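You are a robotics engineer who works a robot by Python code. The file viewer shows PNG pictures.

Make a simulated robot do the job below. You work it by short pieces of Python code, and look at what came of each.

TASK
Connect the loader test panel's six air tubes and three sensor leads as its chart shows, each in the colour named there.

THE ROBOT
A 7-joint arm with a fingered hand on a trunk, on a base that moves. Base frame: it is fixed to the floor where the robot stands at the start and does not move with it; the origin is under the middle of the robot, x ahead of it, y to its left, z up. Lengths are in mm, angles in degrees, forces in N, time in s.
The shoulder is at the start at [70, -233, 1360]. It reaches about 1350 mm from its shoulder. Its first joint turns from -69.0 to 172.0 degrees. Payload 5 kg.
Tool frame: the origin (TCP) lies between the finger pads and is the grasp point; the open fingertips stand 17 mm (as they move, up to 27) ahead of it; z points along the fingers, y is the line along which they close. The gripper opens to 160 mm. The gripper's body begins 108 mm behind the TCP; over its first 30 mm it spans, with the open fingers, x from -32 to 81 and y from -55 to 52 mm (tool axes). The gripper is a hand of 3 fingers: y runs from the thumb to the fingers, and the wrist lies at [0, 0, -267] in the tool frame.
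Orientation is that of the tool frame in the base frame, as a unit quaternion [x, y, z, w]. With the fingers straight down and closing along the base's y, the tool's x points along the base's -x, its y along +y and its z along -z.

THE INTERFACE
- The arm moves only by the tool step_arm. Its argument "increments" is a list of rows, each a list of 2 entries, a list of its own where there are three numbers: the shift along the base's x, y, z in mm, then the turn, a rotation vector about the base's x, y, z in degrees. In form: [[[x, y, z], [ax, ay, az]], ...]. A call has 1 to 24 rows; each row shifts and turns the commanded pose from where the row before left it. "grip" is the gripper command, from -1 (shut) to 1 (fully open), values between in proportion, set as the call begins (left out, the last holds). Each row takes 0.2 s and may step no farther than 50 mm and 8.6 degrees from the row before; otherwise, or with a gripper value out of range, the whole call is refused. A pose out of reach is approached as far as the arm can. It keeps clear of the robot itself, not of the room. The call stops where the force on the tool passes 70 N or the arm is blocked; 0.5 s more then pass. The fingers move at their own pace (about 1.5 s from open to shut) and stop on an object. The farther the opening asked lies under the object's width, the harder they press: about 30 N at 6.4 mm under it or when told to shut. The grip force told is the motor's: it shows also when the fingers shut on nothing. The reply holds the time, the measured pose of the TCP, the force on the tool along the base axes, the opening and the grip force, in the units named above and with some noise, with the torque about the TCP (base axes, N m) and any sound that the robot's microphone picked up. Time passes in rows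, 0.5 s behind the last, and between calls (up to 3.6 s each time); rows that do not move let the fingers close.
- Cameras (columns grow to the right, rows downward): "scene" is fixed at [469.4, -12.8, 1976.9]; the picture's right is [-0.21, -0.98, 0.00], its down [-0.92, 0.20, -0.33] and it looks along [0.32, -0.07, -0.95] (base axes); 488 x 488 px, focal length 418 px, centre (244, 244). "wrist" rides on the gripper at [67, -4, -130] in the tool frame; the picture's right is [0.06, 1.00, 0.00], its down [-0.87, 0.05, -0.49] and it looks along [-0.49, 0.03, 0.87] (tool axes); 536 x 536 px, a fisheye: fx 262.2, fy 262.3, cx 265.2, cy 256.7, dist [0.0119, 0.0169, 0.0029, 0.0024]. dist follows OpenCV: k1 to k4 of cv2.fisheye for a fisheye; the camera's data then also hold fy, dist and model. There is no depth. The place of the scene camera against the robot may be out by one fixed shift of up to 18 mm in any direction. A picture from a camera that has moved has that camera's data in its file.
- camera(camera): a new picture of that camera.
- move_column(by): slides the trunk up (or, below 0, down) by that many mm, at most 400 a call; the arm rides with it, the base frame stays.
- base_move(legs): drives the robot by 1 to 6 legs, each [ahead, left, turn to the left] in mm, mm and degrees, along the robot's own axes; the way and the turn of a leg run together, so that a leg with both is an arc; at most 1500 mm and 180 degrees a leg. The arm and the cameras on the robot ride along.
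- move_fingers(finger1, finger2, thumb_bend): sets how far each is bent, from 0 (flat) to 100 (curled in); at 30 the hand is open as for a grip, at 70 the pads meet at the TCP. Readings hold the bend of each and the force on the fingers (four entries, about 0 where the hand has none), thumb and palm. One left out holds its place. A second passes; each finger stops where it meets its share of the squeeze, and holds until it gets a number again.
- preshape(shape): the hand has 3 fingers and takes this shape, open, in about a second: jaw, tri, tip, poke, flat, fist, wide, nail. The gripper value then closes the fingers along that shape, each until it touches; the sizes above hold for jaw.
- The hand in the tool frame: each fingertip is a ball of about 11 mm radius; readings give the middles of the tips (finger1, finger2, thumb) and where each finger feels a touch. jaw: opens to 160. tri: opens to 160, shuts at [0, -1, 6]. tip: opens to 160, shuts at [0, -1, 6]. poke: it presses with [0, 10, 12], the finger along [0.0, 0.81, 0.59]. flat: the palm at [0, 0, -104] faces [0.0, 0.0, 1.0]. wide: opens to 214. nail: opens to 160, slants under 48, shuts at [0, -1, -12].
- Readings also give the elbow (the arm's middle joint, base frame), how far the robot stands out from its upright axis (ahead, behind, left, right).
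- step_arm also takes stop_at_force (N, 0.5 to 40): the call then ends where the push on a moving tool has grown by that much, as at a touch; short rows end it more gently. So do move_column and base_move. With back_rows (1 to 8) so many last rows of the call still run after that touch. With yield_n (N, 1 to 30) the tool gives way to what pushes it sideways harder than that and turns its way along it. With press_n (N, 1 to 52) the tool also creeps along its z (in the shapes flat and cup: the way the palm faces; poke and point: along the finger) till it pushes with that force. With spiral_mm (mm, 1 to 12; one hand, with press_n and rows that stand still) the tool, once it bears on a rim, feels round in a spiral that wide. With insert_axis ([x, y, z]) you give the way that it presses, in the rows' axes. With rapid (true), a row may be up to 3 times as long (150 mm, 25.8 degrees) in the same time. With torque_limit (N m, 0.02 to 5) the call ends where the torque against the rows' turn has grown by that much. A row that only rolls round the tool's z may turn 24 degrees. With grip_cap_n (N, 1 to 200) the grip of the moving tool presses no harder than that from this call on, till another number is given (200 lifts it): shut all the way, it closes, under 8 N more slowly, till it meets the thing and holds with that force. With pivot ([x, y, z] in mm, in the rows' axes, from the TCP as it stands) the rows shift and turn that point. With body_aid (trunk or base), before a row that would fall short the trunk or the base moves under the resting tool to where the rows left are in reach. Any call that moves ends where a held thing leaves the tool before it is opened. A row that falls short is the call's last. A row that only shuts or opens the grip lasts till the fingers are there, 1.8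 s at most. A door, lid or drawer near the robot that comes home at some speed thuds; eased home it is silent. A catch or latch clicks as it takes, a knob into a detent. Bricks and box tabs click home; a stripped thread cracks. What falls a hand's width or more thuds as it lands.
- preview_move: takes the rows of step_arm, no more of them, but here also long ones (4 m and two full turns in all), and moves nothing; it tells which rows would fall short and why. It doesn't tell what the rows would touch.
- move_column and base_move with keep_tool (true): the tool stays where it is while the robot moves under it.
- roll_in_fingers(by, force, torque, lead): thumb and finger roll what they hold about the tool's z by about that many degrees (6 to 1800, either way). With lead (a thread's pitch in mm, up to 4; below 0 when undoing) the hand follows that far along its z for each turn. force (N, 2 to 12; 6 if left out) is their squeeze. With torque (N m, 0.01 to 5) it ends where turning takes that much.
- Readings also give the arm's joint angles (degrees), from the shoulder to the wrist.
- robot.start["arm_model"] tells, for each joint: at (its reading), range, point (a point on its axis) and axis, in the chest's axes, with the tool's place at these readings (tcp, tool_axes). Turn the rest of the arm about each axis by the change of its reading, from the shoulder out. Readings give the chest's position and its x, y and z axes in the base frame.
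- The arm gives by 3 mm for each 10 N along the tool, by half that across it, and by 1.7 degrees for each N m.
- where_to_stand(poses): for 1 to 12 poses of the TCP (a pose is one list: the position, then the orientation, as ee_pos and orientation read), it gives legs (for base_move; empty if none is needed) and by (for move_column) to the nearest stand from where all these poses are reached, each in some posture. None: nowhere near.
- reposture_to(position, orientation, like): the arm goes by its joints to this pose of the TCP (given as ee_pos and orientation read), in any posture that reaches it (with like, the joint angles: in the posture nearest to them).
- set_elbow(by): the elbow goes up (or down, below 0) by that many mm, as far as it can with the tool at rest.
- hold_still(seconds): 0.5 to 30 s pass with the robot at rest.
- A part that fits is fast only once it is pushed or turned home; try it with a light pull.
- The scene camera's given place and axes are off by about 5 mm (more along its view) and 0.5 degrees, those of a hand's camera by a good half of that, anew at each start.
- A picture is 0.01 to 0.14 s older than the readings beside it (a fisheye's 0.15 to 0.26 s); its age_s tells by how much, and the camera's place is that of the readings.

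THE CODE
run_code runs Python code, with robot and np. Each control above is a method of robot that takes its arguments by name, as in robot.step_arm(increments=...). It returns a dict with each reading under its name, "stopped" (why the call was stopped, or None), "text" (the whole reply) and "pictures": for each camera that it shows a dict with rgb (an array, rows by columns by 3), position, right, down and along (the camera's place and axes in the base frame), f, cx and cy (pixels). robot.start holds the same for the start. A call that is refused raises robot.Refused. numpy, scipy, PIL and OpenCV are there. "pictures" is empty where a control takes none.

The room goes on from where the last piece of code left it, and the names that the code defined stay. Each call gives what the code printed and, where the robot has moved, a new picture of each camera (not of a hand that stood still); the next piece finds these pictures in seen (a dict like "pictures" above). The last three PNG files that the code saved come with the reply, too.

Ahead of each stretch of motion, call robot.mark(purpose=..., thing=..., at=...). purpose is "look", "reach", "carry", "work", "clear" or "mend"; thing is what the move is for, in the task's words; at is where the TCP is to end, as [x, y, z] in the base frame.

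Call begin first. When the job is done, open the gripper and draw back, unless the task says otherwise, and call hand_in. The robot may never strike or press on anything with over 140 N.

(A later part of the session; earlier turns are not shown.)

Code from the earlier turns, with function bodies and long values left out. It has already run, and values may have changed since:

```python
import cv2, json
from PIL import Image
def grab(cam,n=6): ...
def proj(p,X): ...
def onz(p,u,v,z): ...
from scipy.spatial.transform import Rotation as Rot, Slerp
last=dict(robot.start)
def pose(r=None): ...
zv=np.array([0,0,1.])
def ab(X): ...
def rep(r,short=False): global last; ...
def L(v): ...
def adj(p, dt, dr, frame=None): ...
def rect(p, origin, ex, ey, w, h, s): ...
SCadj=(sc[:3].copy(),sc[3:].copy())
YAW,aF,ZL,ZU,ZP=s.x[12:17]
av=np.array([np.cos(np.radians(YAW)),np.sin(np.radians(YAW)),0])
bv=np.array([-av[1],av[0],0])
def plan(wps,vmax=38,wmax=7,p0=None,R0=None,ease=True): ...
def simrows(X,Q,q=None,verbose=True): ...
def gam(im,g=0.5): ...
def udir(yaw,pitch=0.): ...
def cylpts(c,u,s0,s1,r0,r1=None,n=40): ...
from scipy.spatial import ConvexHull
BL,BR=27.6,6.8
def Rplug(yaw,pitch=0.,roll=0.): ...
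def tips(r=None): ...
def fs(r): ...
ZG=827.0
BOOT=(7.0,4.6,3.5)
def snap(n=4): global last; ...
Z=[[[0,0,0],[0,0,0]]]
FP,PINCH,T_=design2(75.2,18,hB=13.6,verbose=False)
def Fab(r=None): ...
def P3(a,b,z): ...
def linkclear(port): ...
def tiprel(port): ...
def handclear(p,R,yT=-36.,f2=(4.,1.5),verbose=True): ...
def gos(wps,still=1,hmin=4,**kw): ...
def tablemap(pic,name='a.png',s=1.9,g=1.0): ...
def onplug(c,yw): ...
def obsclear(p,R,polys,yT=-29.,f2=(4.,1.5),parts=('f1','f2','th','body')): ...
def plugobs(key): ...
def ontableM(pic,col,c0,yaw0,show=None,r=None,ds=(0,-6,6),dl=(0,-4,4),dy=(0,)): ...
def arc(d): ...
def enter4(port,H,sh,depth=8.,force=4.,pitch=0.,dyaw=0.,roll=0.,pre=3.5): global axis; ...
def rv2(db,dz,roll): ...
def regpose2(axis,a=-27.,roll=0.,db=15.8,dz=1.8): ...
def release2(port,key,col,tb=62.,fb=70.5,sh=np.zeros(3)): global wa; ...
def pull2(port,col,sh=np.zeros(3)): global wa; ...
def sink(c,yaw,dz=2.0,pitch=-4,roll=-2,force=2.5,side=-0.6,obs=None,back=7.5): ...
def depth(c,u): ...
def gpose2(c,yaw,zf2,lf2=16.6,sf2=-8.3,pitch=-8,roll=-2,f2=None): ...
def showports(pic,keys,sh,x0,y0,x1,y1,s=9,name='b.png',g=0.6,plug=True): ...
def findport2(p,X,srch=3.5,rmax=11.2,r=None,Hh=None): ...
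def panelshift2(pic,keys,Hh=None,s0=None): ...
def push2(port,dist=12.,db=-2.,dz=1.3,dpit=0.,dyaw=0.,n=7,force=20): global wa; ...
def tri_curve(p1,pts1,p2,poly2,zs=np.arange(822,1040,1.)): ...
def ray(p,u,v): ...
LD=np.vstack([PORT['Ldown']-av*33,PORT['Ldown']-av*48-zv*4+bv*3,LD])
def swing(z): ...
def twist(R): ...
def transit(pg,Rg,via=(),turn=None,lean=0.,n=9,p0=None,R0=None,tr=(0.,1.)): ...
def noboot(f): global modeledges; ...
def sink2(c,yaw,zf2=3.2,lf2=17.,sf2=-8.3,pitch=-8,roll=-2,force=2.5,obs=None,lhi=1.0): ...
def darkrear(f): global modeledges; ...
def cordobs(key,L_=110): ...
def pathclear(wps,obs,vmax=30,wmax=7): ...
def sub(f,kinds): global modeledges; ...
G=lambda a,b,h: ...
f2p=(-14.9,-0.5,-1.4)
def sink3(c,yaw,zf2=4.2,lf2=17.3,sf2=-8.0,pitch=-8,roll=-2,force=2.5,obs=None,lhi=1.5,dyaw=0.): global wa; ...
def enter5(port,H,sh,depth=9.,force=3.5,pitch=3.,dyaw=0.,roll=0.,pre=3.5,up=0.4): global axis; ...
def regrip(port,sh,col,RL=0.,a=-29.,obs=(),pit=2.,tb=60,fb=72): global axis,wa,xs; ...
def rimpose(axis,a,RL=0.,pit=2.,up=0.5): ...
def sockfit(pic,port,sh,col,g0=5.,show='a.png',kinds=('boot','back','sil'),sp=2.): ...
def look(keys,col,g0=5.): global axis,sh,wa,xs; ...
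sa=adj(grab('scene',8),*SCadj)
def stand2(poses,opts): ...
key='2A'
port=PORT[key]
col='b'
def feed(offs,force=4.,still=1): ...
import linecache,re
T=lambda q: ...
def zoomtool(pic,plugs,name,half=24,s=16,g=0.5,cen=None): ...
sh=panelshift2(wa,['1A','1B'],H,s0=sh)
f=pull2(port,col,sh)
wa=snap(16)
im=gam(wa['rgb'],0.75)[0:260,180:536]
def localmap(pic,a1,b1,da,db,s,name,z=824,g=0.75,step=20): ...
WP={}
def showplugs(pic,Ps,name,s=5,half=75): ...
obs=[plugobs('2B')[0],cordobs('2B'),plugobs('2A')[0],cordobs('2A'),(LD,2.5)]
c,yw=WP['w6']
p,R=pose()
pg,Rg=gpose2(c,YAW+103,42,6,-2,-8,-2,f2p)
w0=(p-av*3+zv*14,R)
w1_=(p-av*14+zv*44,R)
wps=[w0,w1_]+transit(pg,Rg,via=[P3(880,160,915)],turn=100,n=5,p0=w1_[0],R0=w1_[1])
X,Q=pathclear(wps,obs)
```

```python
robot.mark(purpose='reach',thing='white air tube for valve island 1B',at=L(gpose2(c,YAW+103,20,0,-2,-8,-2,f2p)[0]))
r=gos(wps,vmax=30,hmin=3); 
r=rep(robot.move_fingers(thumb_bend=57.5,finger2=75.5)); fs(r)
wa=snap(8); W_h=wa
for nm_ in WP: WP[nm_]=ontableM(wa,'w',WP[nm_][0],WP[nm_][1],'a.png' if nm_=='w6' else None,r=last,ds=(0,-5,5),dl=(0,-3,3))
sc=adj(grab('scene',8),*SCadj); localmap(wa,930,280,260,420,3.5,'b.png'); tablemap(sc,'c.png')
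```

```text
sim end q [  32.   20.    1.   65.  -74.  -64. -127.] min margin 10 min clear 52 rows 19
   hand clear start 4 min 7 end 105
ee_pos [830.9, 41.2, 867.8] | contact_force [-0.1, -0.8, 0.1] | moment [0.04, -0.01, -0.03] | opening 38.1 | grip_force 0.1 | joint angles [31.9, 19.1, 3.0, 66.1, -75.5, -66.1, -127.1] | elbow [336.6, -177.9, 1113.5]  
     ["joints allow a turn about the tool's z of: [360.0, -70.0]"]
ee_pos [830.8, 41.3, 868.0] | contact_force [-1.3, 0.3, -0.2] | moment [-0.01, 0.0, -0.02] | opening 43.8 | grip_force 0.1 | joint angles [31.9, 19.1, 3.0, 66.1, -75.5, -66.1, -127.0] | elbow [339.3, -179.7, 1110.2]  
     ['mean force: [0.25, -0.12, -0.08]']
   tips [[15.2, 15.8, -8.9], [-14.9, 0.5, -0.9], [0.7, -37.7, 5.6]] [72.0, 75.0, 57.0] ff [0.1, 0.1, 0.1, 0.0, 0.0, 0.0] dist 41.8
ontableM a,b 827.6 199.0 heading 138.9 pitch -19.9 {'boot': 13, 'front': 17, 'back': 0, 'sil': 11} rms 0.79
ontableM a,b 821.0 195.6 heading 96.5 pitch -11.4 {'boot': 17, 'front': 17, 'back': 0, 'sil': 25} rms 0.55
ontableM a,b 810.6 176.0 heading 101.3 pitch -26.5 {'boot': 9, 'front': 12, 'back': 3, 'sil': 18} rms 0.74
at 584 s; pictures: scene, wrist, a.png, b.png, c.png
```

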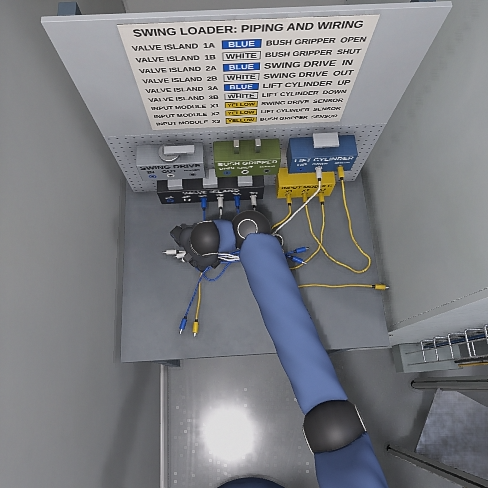

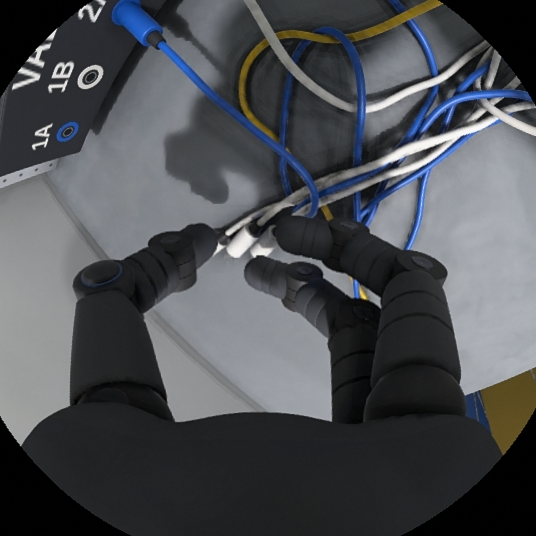

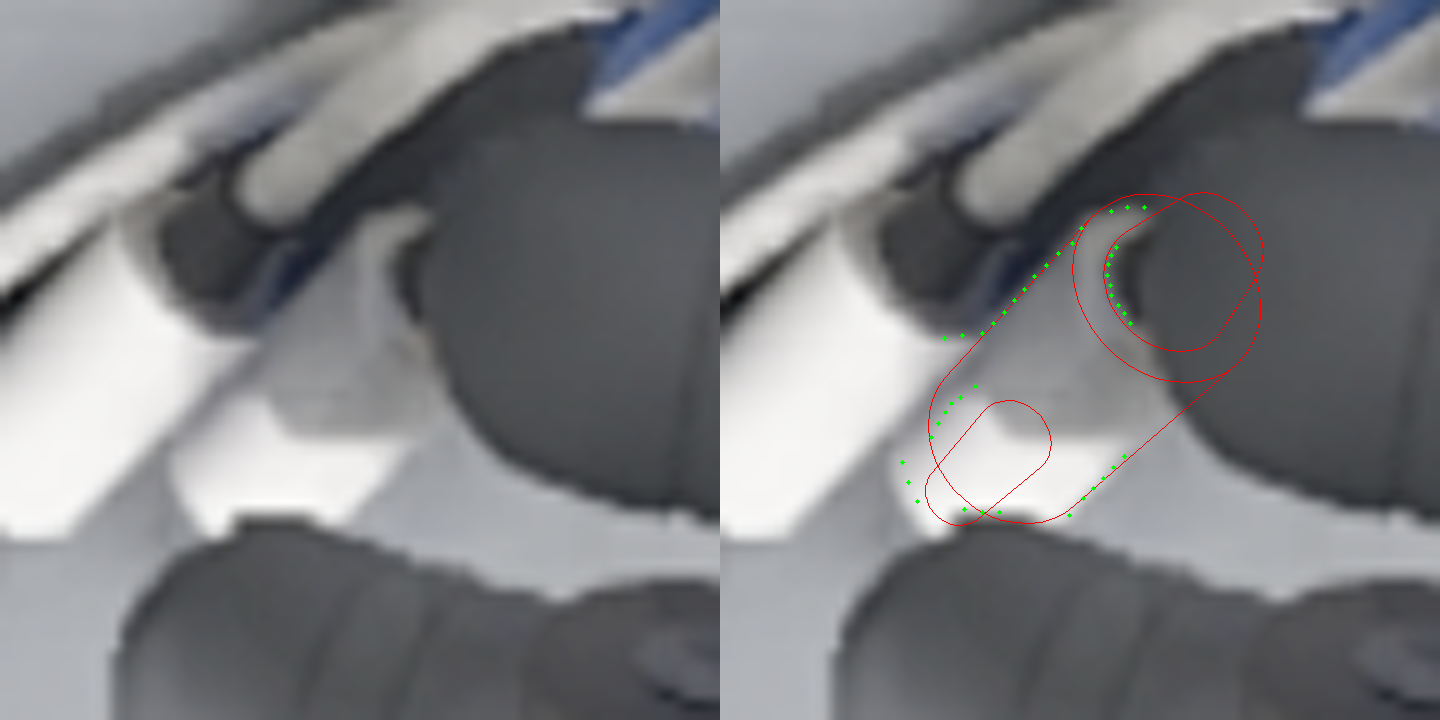

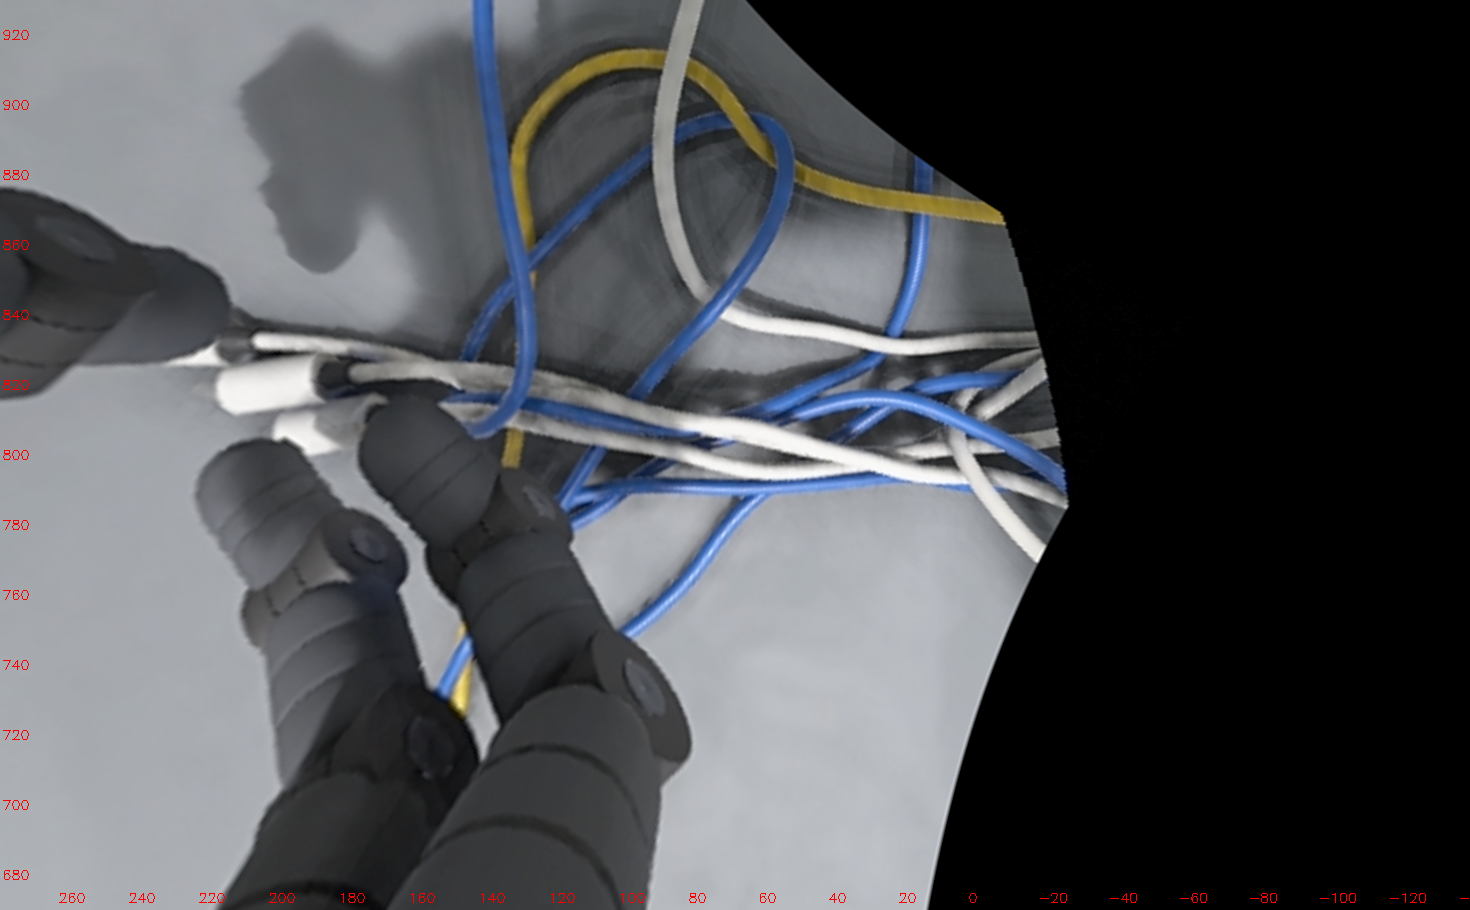

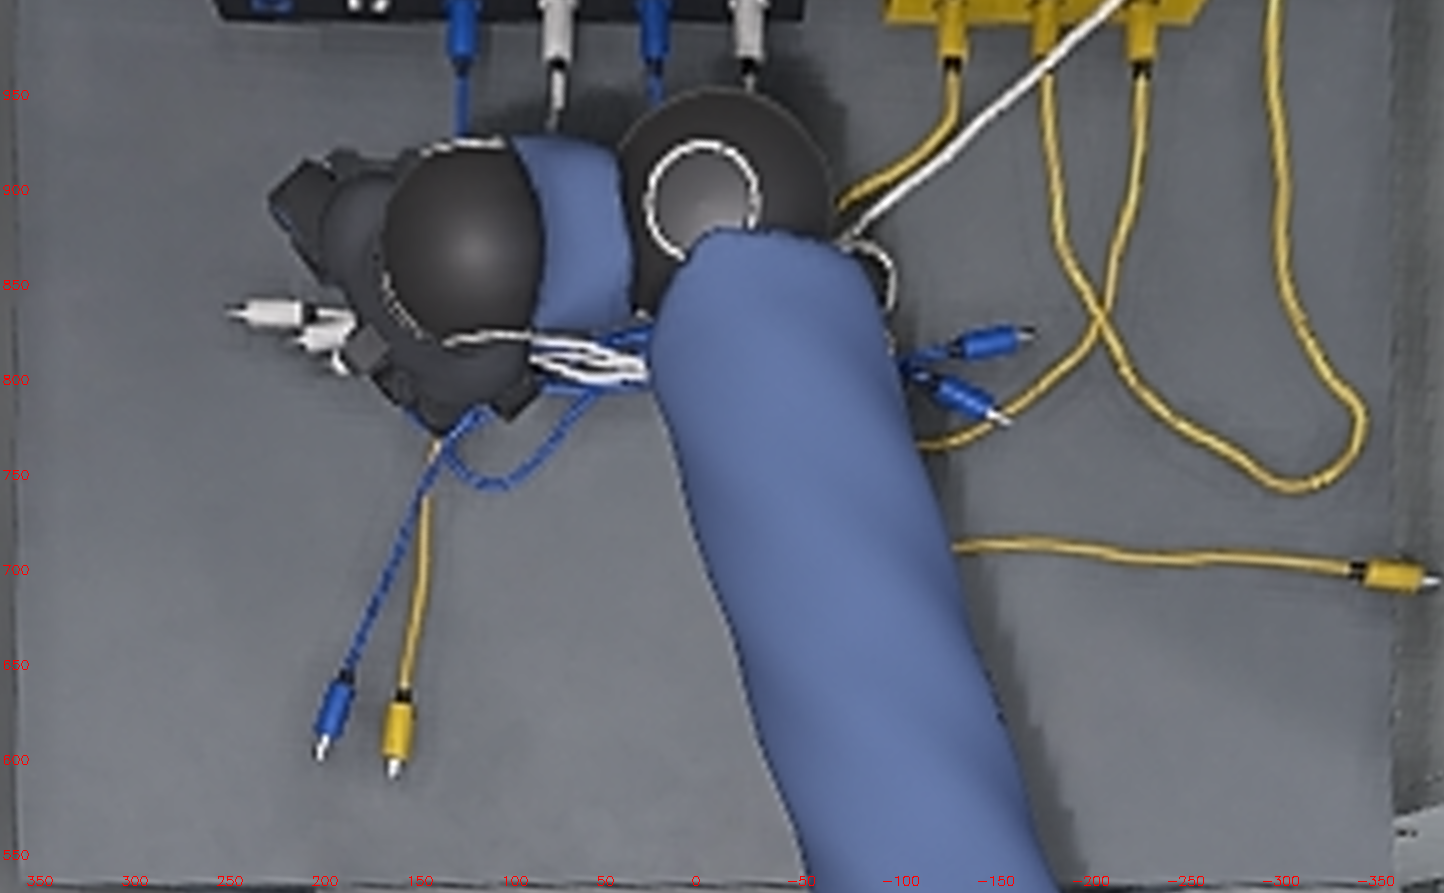

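```python
c=P3(810.6,179.0,ZG); yw=YAW+101
kw=dict(pitch=-8,roll=-2,f2=np.array(last['fingertips'][1]))
wps=[gpose2(c,yw+2,29,0.5,sf2=4,**kw),gpose2(c,yw+2,17.5,0.0,sf2=4,**kw)]
rows,X,Q=plan(wps,vmax=4.2,wmax=3,ease=False)
yT=last['fingertips'][2][1]; f2_=tuple(last['fingertips'][1][1:])
hook=([P3(860,127,862),P3(825,125,851),P3(810,131,845),P3(807,140,838)],2.5)
w5o=([P3(822.5,185,832),P3(820.5,205,828)],7.0); w4o=([P3(834.5,215,828),P3(834.5,233,827.5)],7.0)
for x_,q in list(zip(X,Q))[-3:]: print(obsclear(x_,q.as_matrix(),[hook,w5o,w4o],yT,f2_))
t=robot.preview_move(increments=rows)['text']; assert t.startswith('every row'),t
r=rep(robot.step_arm(increments=rows+Z,stop_at_force=2.0)); fs(r); Fab(r)
wa=snap(3); onplug(c,yw); Image.fromarray(gam(wa['rgb'],0.8)[170:330,170:370]).resize((1200,960),Image.BICUBIC).save('c.png')
```

```text
[-0.2, 4.0, 17.4]
[-3.3, 0.3, 14.5]
[-6.1, -3.3, 11.7]
ee_pos [837.2, 49.4, 844.8] | contact_force [-0.1, -0.1, 1.6] | moment [-0.05, -0.02, 0.01] | opening 43.7 | grip_force 0.2 | joint angles [31.9, 19.2, 0.9, 63.3, -68.9, -64.4, -132.3] | elbow [341.0, -177.6, 1109.1]  
     ["joints allow a turn about the tool's z of: [360.0, -120.0]"]
   tips [[15.1, 16.6, -10.1], [-14.9, 0.5, -0.9], [0.7, -37.7, 5.6]] [72.0, 75.0, 57.0] ff [0.1, 0.2, 0.0, 0.0, 0.0, 0.0] dist 41.8
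   F mean a,b,z [-0.1 -0.1  1.6] now [-0.1 -0.1  1.6]
   f2 s,l,z [ 2.9 -1.1 17.4]  th [ 10.9 -41.8  22.2]  hand yaw off 2.1
at 586 s; pictures: scene, wrist, c.png
```

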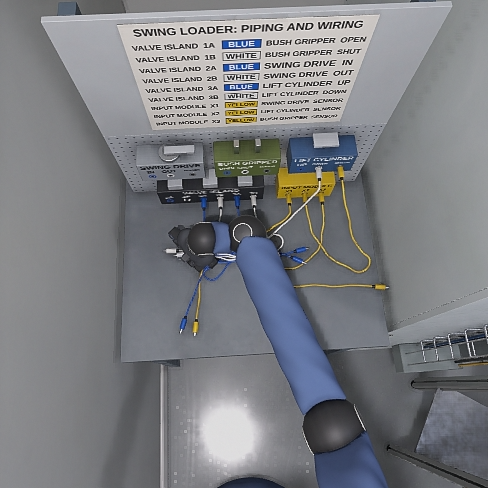

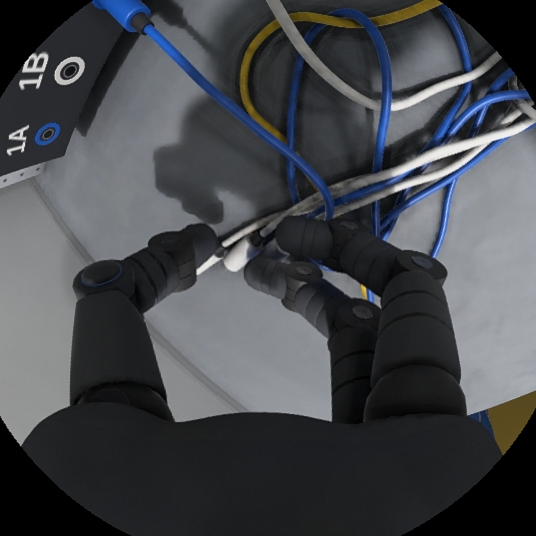

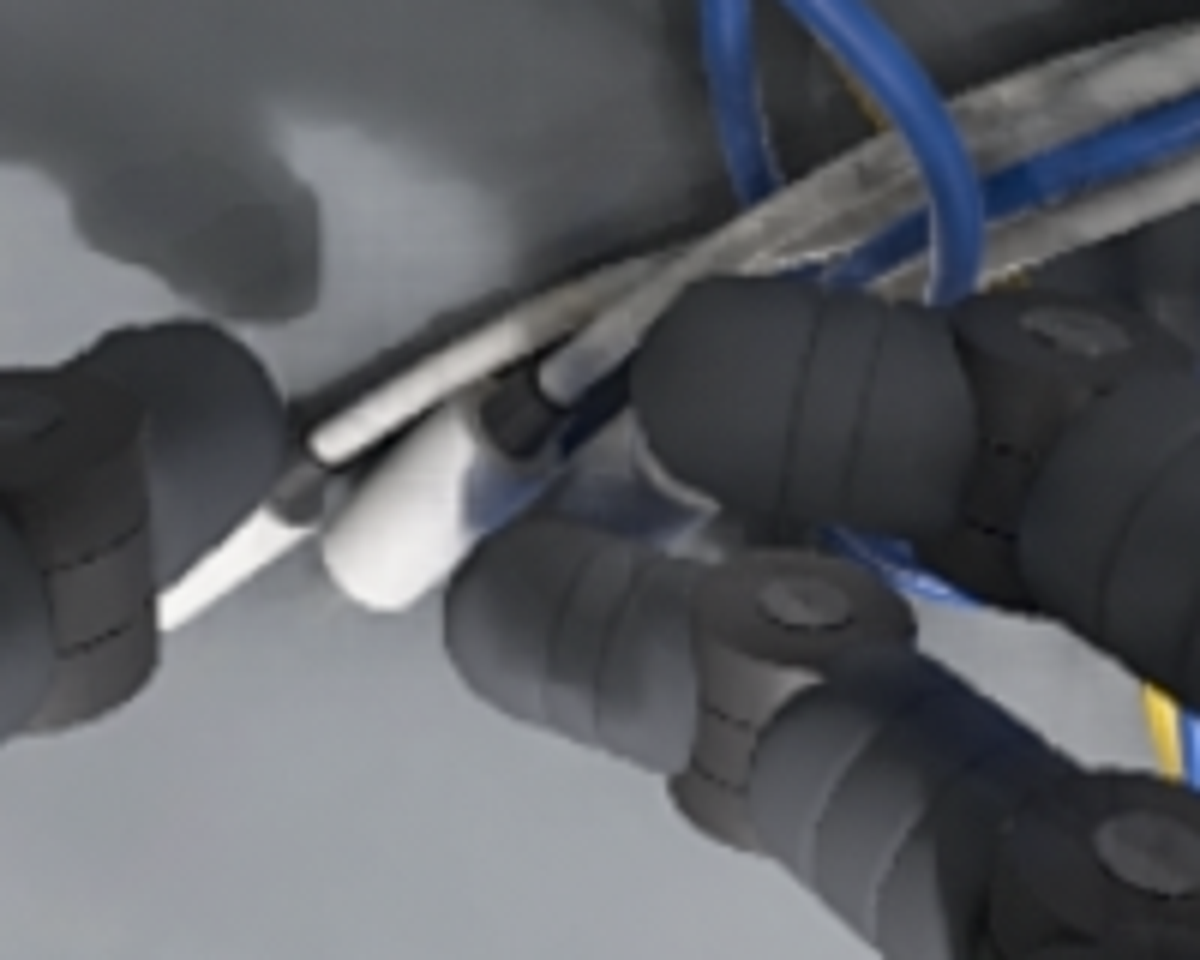

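```python
kw=dict(pitch=-18,roll=-2,f2=np.array(last['fingertips'][1]))
wps=[gpose2(c,yw+2,18,0.5,sf2=5.5,**kw),gpose2(c,yw+2,14.5,0.5,sf2=5.5,**kw)]
rows1,X,Q=plan(wps[:1],vmax=4,wmax=3.5,ease=False); rows2,X2,Q2=plan(wps[1:],vmax=1.2,wmax=3,ease=False,p0=wps[0][0],R0=wps[0][1])
print(obsclear(*wps[-1],[hook,w5o,w4o],yT,f2_),obsclear(*wps[-1],[hook,w5o,w4o],yT,f2_,('th',)))
rows=rows1+rows2
t=robot.preview_move(increments=rows)['text']; assert t.startswith('every row'),t
r=rep(robot.step_arm(increments=rows+Z*2,stop_at_force=2.5)); fs(r); Fab(r)
wa=snap(3); onplug(c,yw); Image.fromarray(gam(wa['rgb'],0.8)[170:330,170:370]).resize((1200,960),Image.BICUBIC).save('c.png'); tiprel(c)
```

```text
[-1.2, -4.3, 7.6] [59.6, 12.2, 7.6]
ee_pos [836.8, 50.9, 845.2] | contact_force [-0.1, 0.8, 2.3] | moment [0.02, 0.01, 0.0] | opening 43.4 | grip_force 1.1 | joint angles [33.1, 19.3, -5.5, 64.2, -66.0, -71.7, -130.8] | elbow [344.6, -171.1, 1116.8]  
     ['mean force: [-0.63, 0.13, 1.84]', 'touch: [-, [-15.2, 0.9, 8.7], -]', "joints allow a turn about the tool's z of: [360.0, -120.0]"]
   tips [[15.1, 16.6, -10.1], [-15.2, -0.6, -1.1], [0.7, -37.7, 5.6]] [72.0, 75.0, 57.0] ff [0.0, 2.5, 0.0, 0.0, 0.1, 0.1] dist 40.9
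   F mean a,b,z [-0.6  0.   1.8] now [-0.2  0.8  2.3]
   f2 s,l,z [ 5.9 -0.6 16.9]  th [ 13.6 -40.6  20.2]  hand yaw off 1.8
    f2 [-0.6  5.9 16.9] th [37.3 21.1 20.2] touch-f2 [0.7 5.6 7. ]
at 588 s; pictures: scene, wrist, c.png
```

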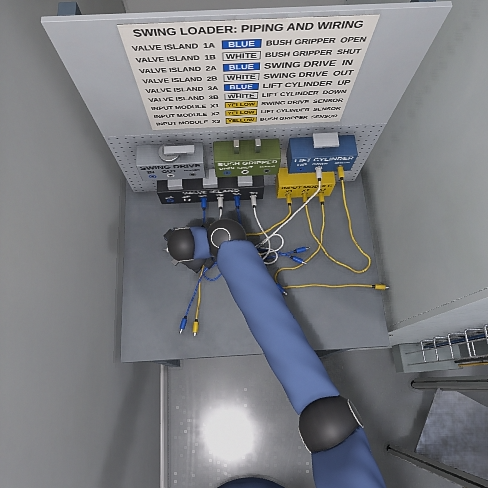

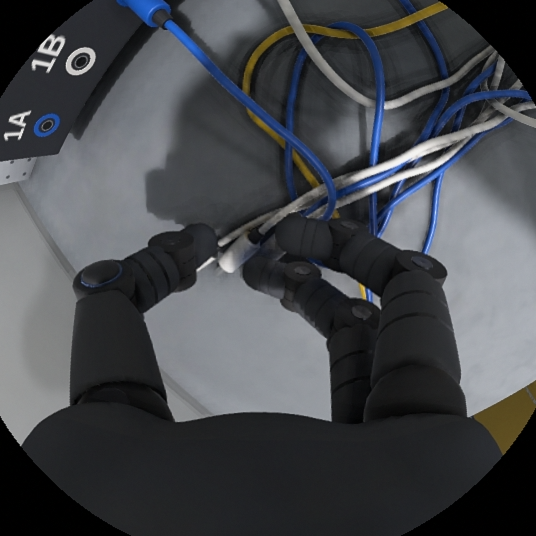

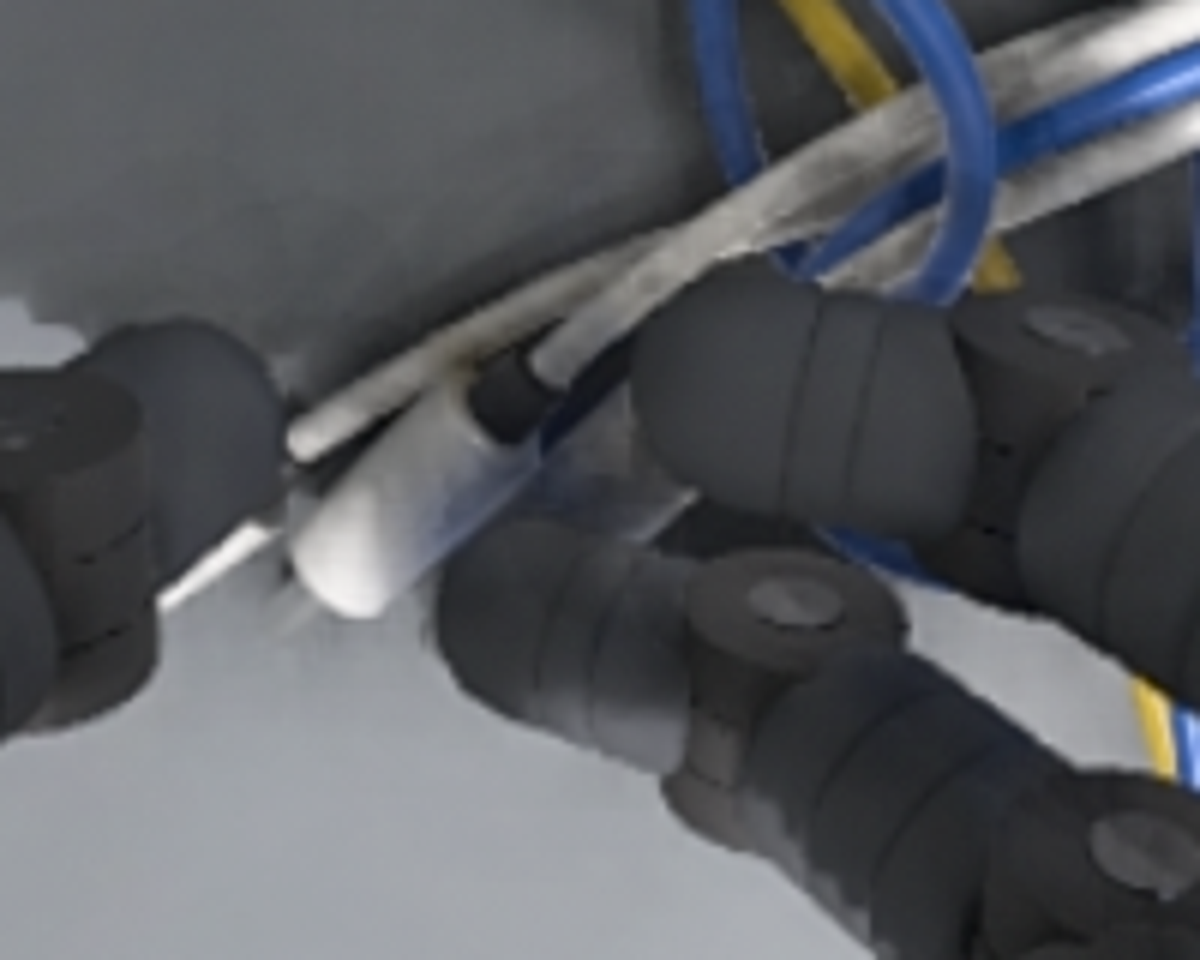

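```python
p,R=pose(); f2n=np.array(last['fingertips'][1]); f0=p+R@f2n
pts=[f0]; hd=np.linspace(103,114,11)
for h_ in hd: pts.append(pts[-1]+udir(YAW+h_)*7.0)
rows=[]; pp,Rp=p,R
for i,(pt,h_) in enumerate(zip(pts[1:],hd)):
    s_=(i+1)/len(hd); R2=Rplug(YAW+h_+1,-18+9*max(0,(s_-0.3)/0.7),-2-3*min(1,s_*3))@FP.T; p2=pt-R2@f2n
    rows.append([L(p2-pp),L(Rot.from_matrix(R2@Rp.T).as_rotvec(degrees=True))]); pp,Rp=p2,R2
rows=[[L(np.array(rows[0][0])/2),L(np.array(rows[0][1])/2)]]*2+rows[1:]
print(np.round(ab(pts[-1])))
t=robot.preview_move(increments=rows)['text']; assert t.startswith('every row'),t
robot.mark(purpose='work',thing='white tube end slid clear of the other plugs',at=L(pp))
r=rep(robot.step_arm(increments=rows,press_n=3.5,insert_axis=[0,0,-1])); fs(r); Fab(r)
wa=snap(4); Image.fromarray(gam(wa['rgb'],0.8)[100:340,120:420]).resize((1200,960),Image.BICUBIC).save('c.png'); print([np.round(np.r_[ab(t_),t_[2]],1) for t_ in tips()])
```

```text
[786. 258.]
ee_pos [825.8, 128.4, 832.3] | contact_force [0.9, -0.1, -1.1] | moment [-0.02, -0.01, 0.03] | opening 43.4 | grip_force 0.1 | joint angles [33.3, 19.4, -10.3, 63.1, -63.9, -58.0, -138.4] | elbow [345.5, -169.3, 1118.5]  
     ["joints allow a turn about the tool's z of: [320.0, -110.0]"]
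   tips [[15.1, 16.6, -10.1], [-15.2, -0.6, -1.1], [0.7, -37.7, 5.6]] [72.0, 75.0, 57.0] ff [0.1, 0.1, 0.0, 0.0, 0.1, 0.1] dist 40.9
   F mean a,b,z [ 0.9  0.  -1.1] now [ 0.9  0.  -1.1]
[array([799.8, 223.5, 835.1]), array([785.6, 256.3, 831.9]), array([819.6, 278.3, 838.1])]
at 591 s; pictures: scene, wrist, c.png
```

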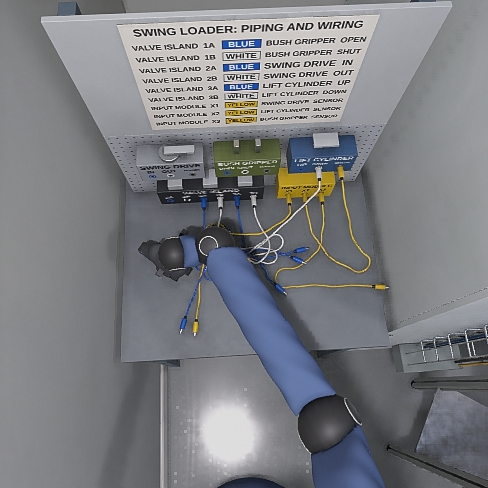

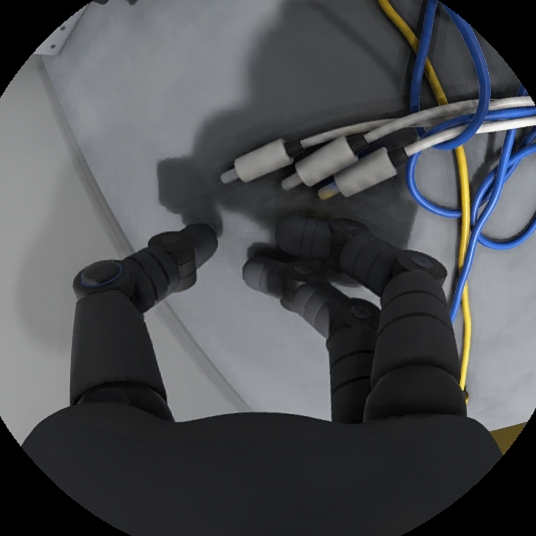

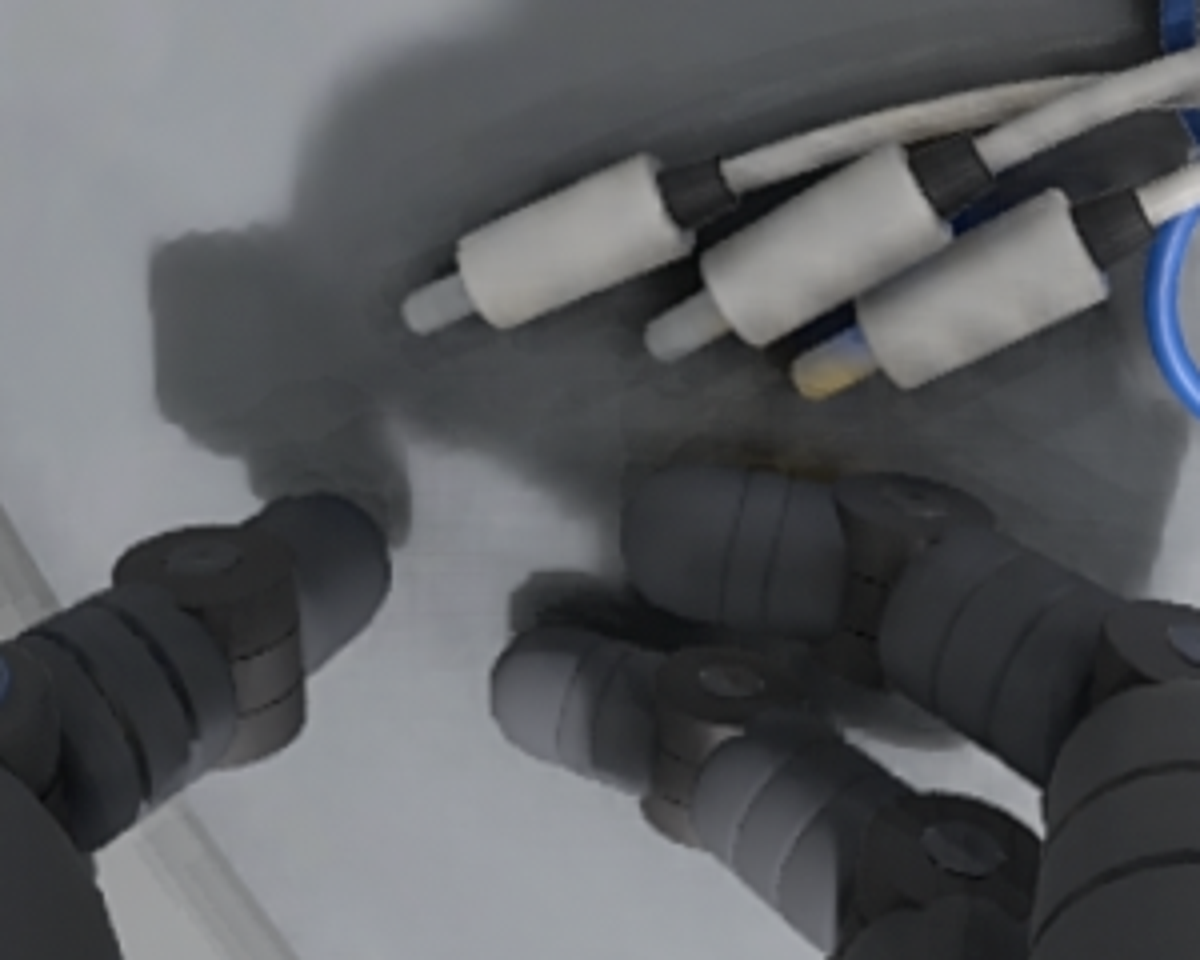

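```python
wa=snap(16); W_s=wa
im=gam(W_h['rgb'],0.8)[20:250,220:536]; Image.fromarray(cv2.resize(im,None,fx=4.6,fy=4.6,interpolation=cv2.INTER_LANCZOS4)).save('a.png')
im=gam(wa['rgb'],0.8)[40:260,200:536]; Image.fromarray(cv2.resize(im,None,fx=4.4,fy=4.4,interpolation=cv2.INTER_LANCZOS4)).save('b.png')
localmap(sa,900,260,170,400,3.7,'c.png',g=1.0)
```

```text
at 591 s; pictures: a.png, b.png, c.png
```

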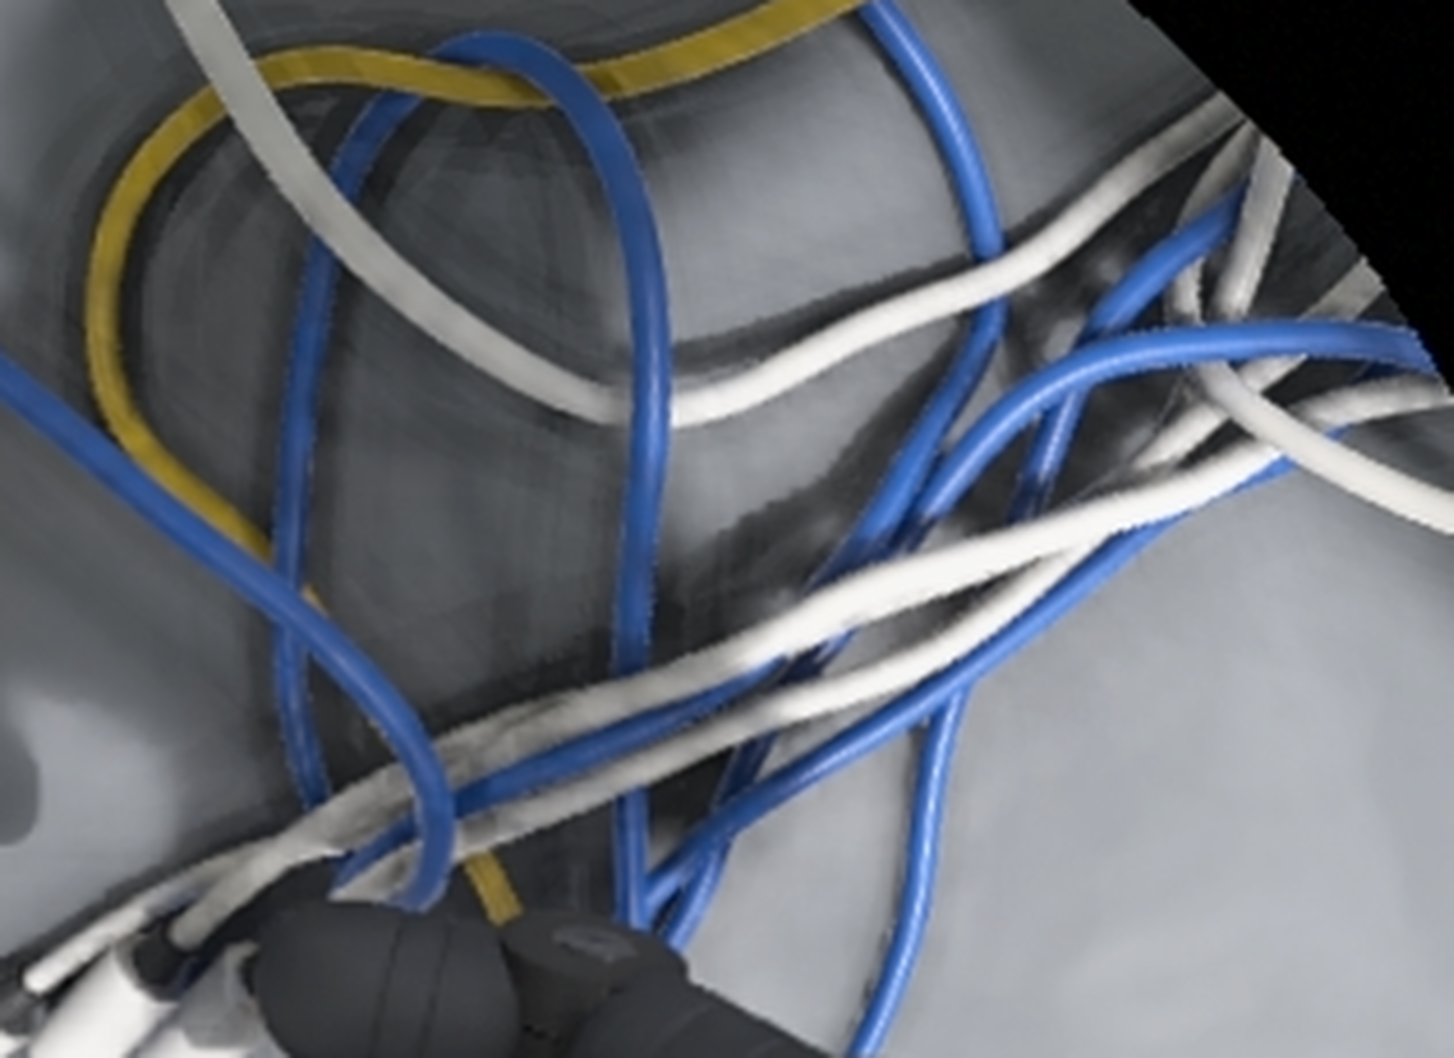

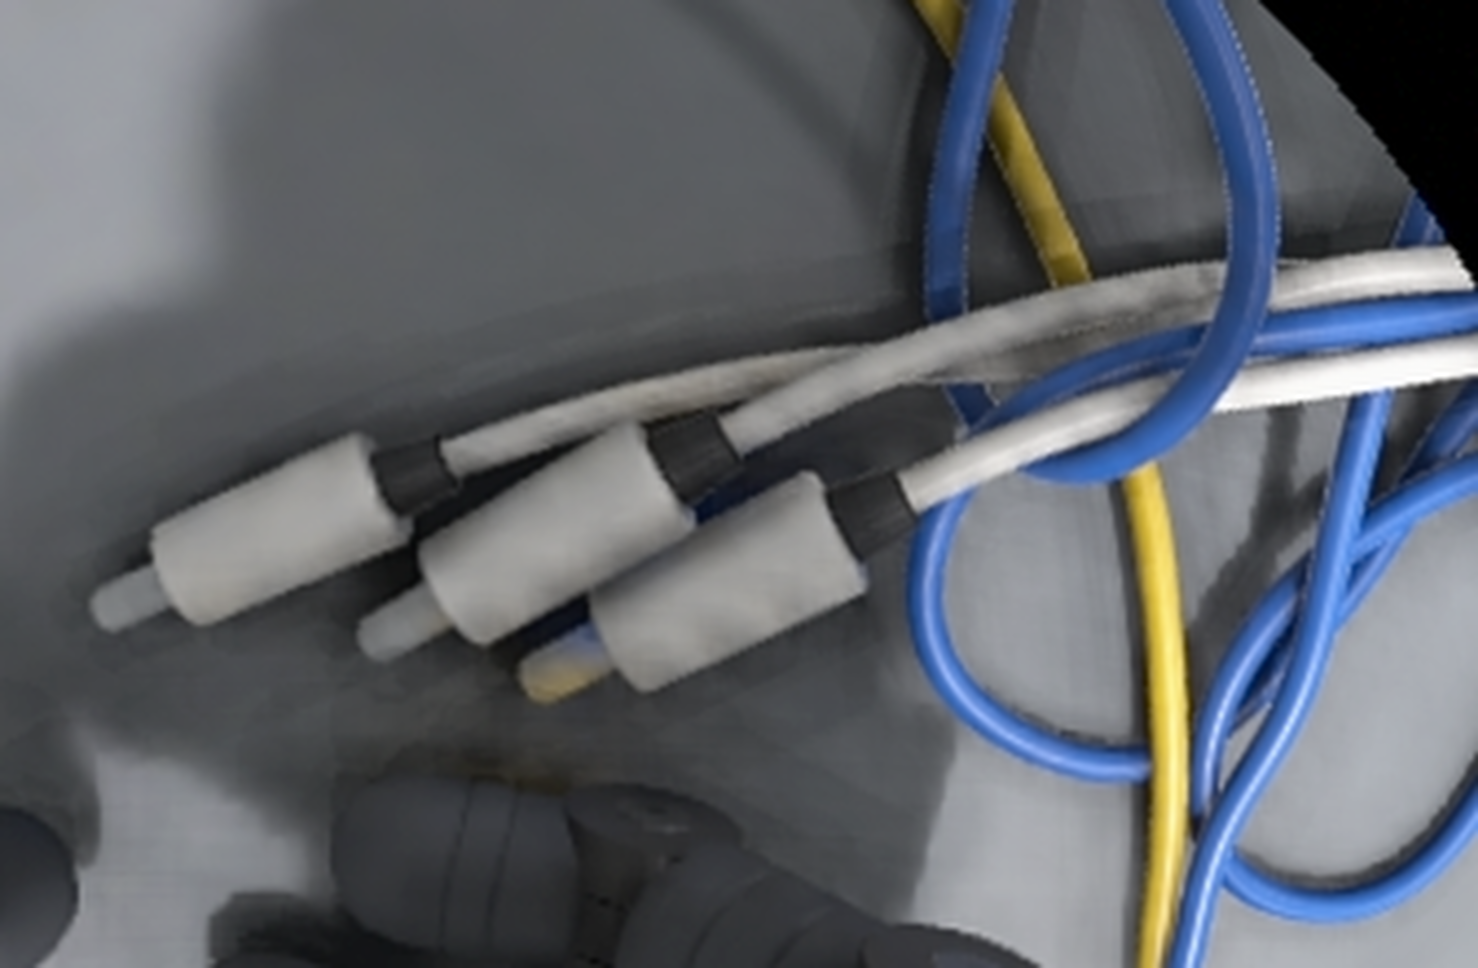

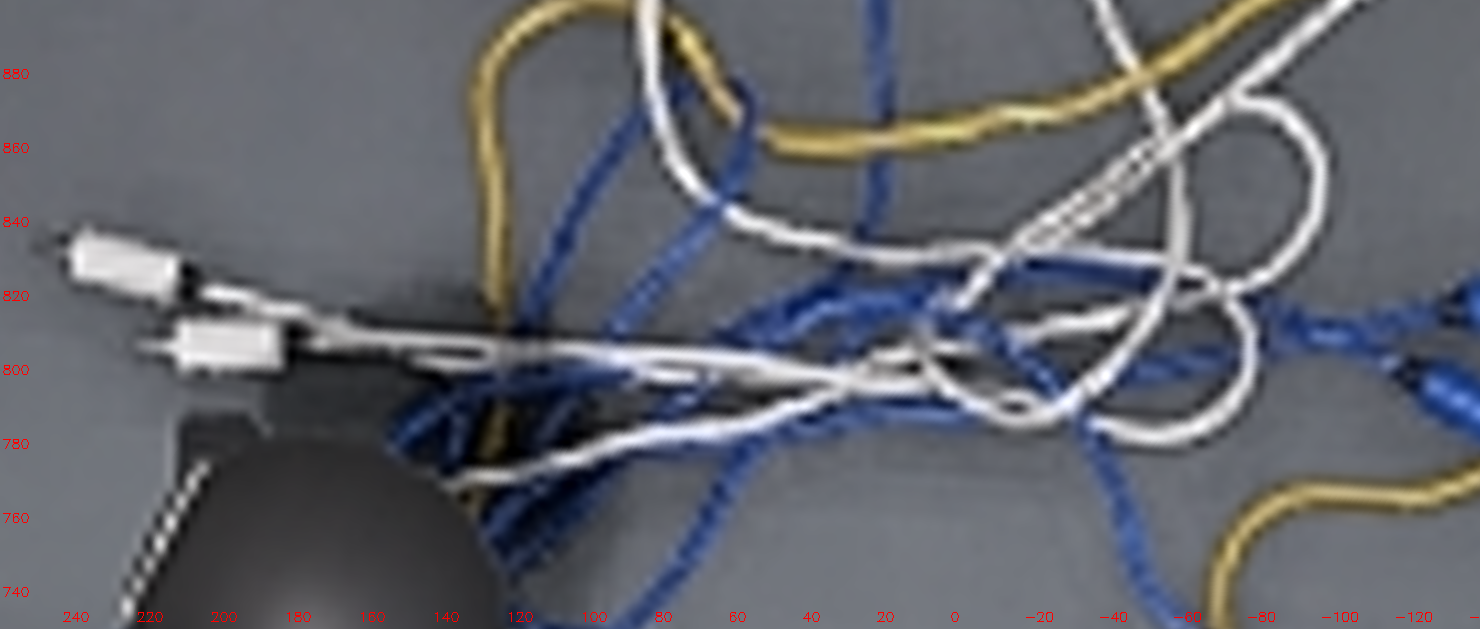

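```python
pics={k:v for k,v in globals().items() if isinstance(v,dict) and 'rgb' in v and hasattr(v['rgb'],'shape')}
print({k:v['rgb'].shape[0] for k,v in pics.items()})
s0=adj(robot.start['pictures']['scene'],*SCadj)
tablemap(s0,'a.png')
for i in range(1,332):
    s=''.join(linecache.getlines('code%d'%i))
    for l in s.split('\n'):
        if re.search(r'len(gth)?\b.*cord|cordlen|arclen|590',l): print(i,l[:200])
```

```text
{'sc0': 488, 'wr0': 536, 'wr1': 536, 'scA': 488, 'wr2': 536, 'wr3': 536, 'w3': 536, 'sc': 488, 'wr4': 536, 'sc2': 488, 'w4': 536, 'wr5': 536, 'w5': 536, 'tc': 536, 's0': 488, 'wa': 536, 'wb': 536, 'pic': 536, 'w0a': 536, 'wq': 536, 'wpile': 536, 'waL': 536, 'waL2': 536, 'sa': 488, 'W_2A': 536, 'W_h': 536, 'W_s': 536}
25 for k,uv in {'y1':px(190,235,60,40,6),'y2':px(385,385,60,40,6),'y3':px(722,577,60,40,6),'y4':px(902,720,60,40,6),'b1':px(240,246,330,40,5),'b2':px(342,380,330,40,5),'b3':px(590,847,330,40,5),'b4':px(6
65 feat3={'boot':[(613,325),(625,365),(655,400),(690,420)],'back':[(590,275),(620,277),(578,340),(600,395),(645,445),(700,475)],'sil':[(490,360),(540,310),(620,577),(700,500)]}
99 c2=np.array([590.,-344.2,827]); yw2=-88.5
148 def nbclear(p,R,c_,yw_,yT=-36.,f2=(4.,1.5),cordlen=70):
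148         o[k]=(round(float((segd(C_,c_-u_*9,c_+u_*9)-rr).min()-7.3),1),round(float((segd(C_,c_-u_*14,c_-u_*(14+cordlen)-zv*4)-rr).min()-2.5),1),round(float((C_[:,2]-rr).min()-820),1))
at 591 s; pictures: a.png
```

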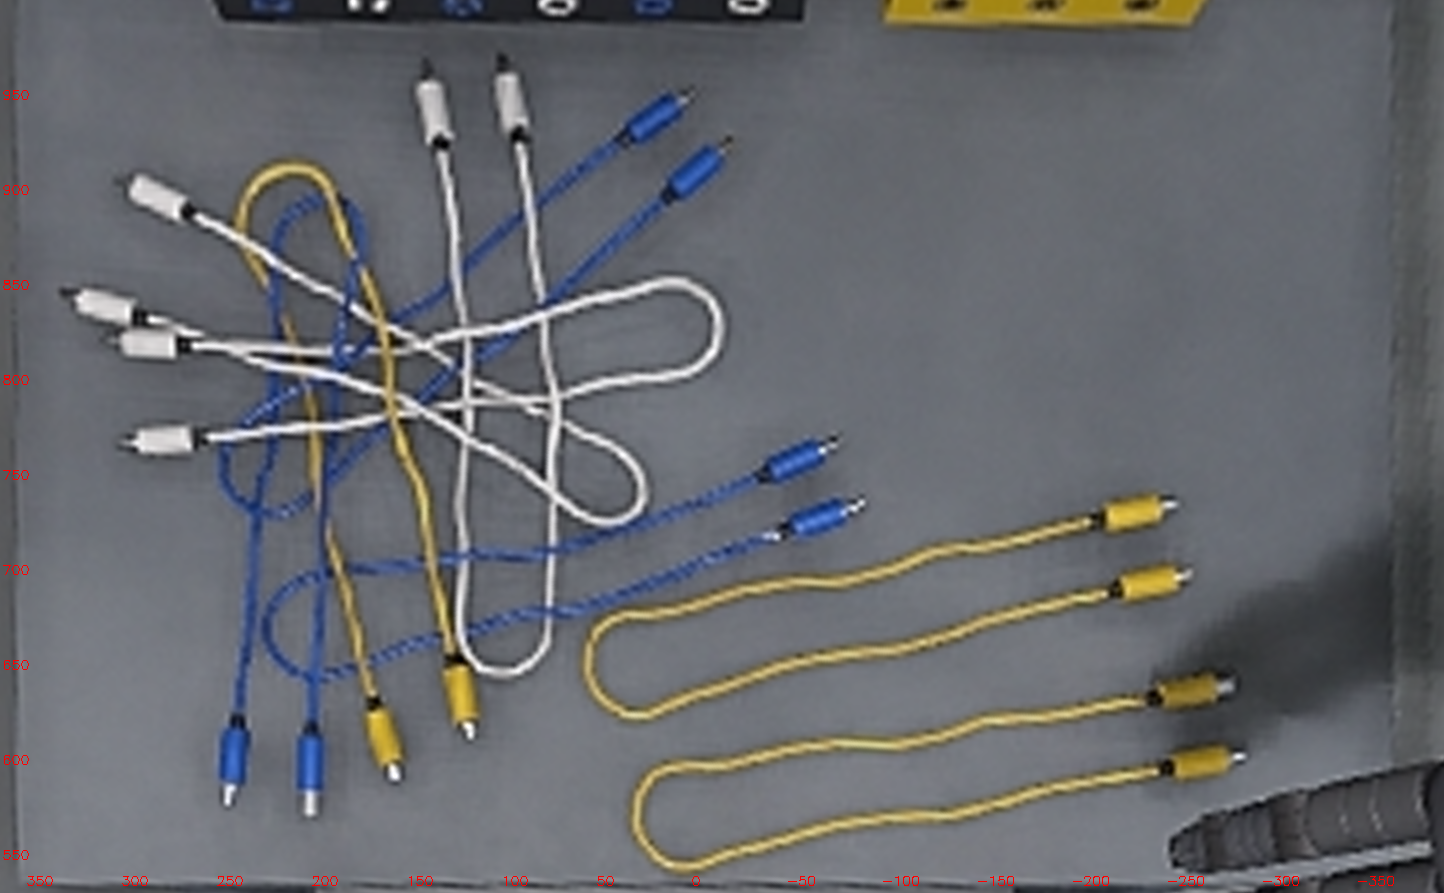

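```python
for nm_,(u_,v_,h_) in dict(w4=(263,160,90),w5=(326,162,97),w6=(366,172,101)).items():
    X_=onz(wa,u_,v_,ZG+2); WP[nm_]=ontableM(wa,'w',np.r_[X_[:2],ZG],YAW+h_,None,r=last,ds=(0,-4,4),dl=(0,-3,3))
tipsW={k:onz(wa,*uv,826) for k,uv in dict(w4=(221,179),w5=(282,185.5),w6=(319,195.5)).items()}
print({k:np.round(ab(v),1) for k,v in tipsW.items()})
localmap(wa,880,290,140,200,6,'a.png',z=828,step=10)
```

```text
ontableM a,b 841.5 223.4 heading 84.7 pitch 0.3 {'boot': 17, 'front': 17, 'back': 6, 'sil': 26} rms 0.29
ontableM a,b 826.7 194.5 heading 94.7 pitch -3.0 {'boot': 17, 'front': 17, 'back': 5, 'sil': 26} rms 0.17
ontableM a,b 814.3 179.4 heading 94.4 pitch -9.1 {'boot': 17, 'front': 14, 'back': 6, 'sil': 19} rms 0.27
{'w4': array([844.5, 251.8]), 'w5': array([825.1, 221.4]), 'w6': array([812.2, 205.9])}
at 591 s; pictures: a.png
```

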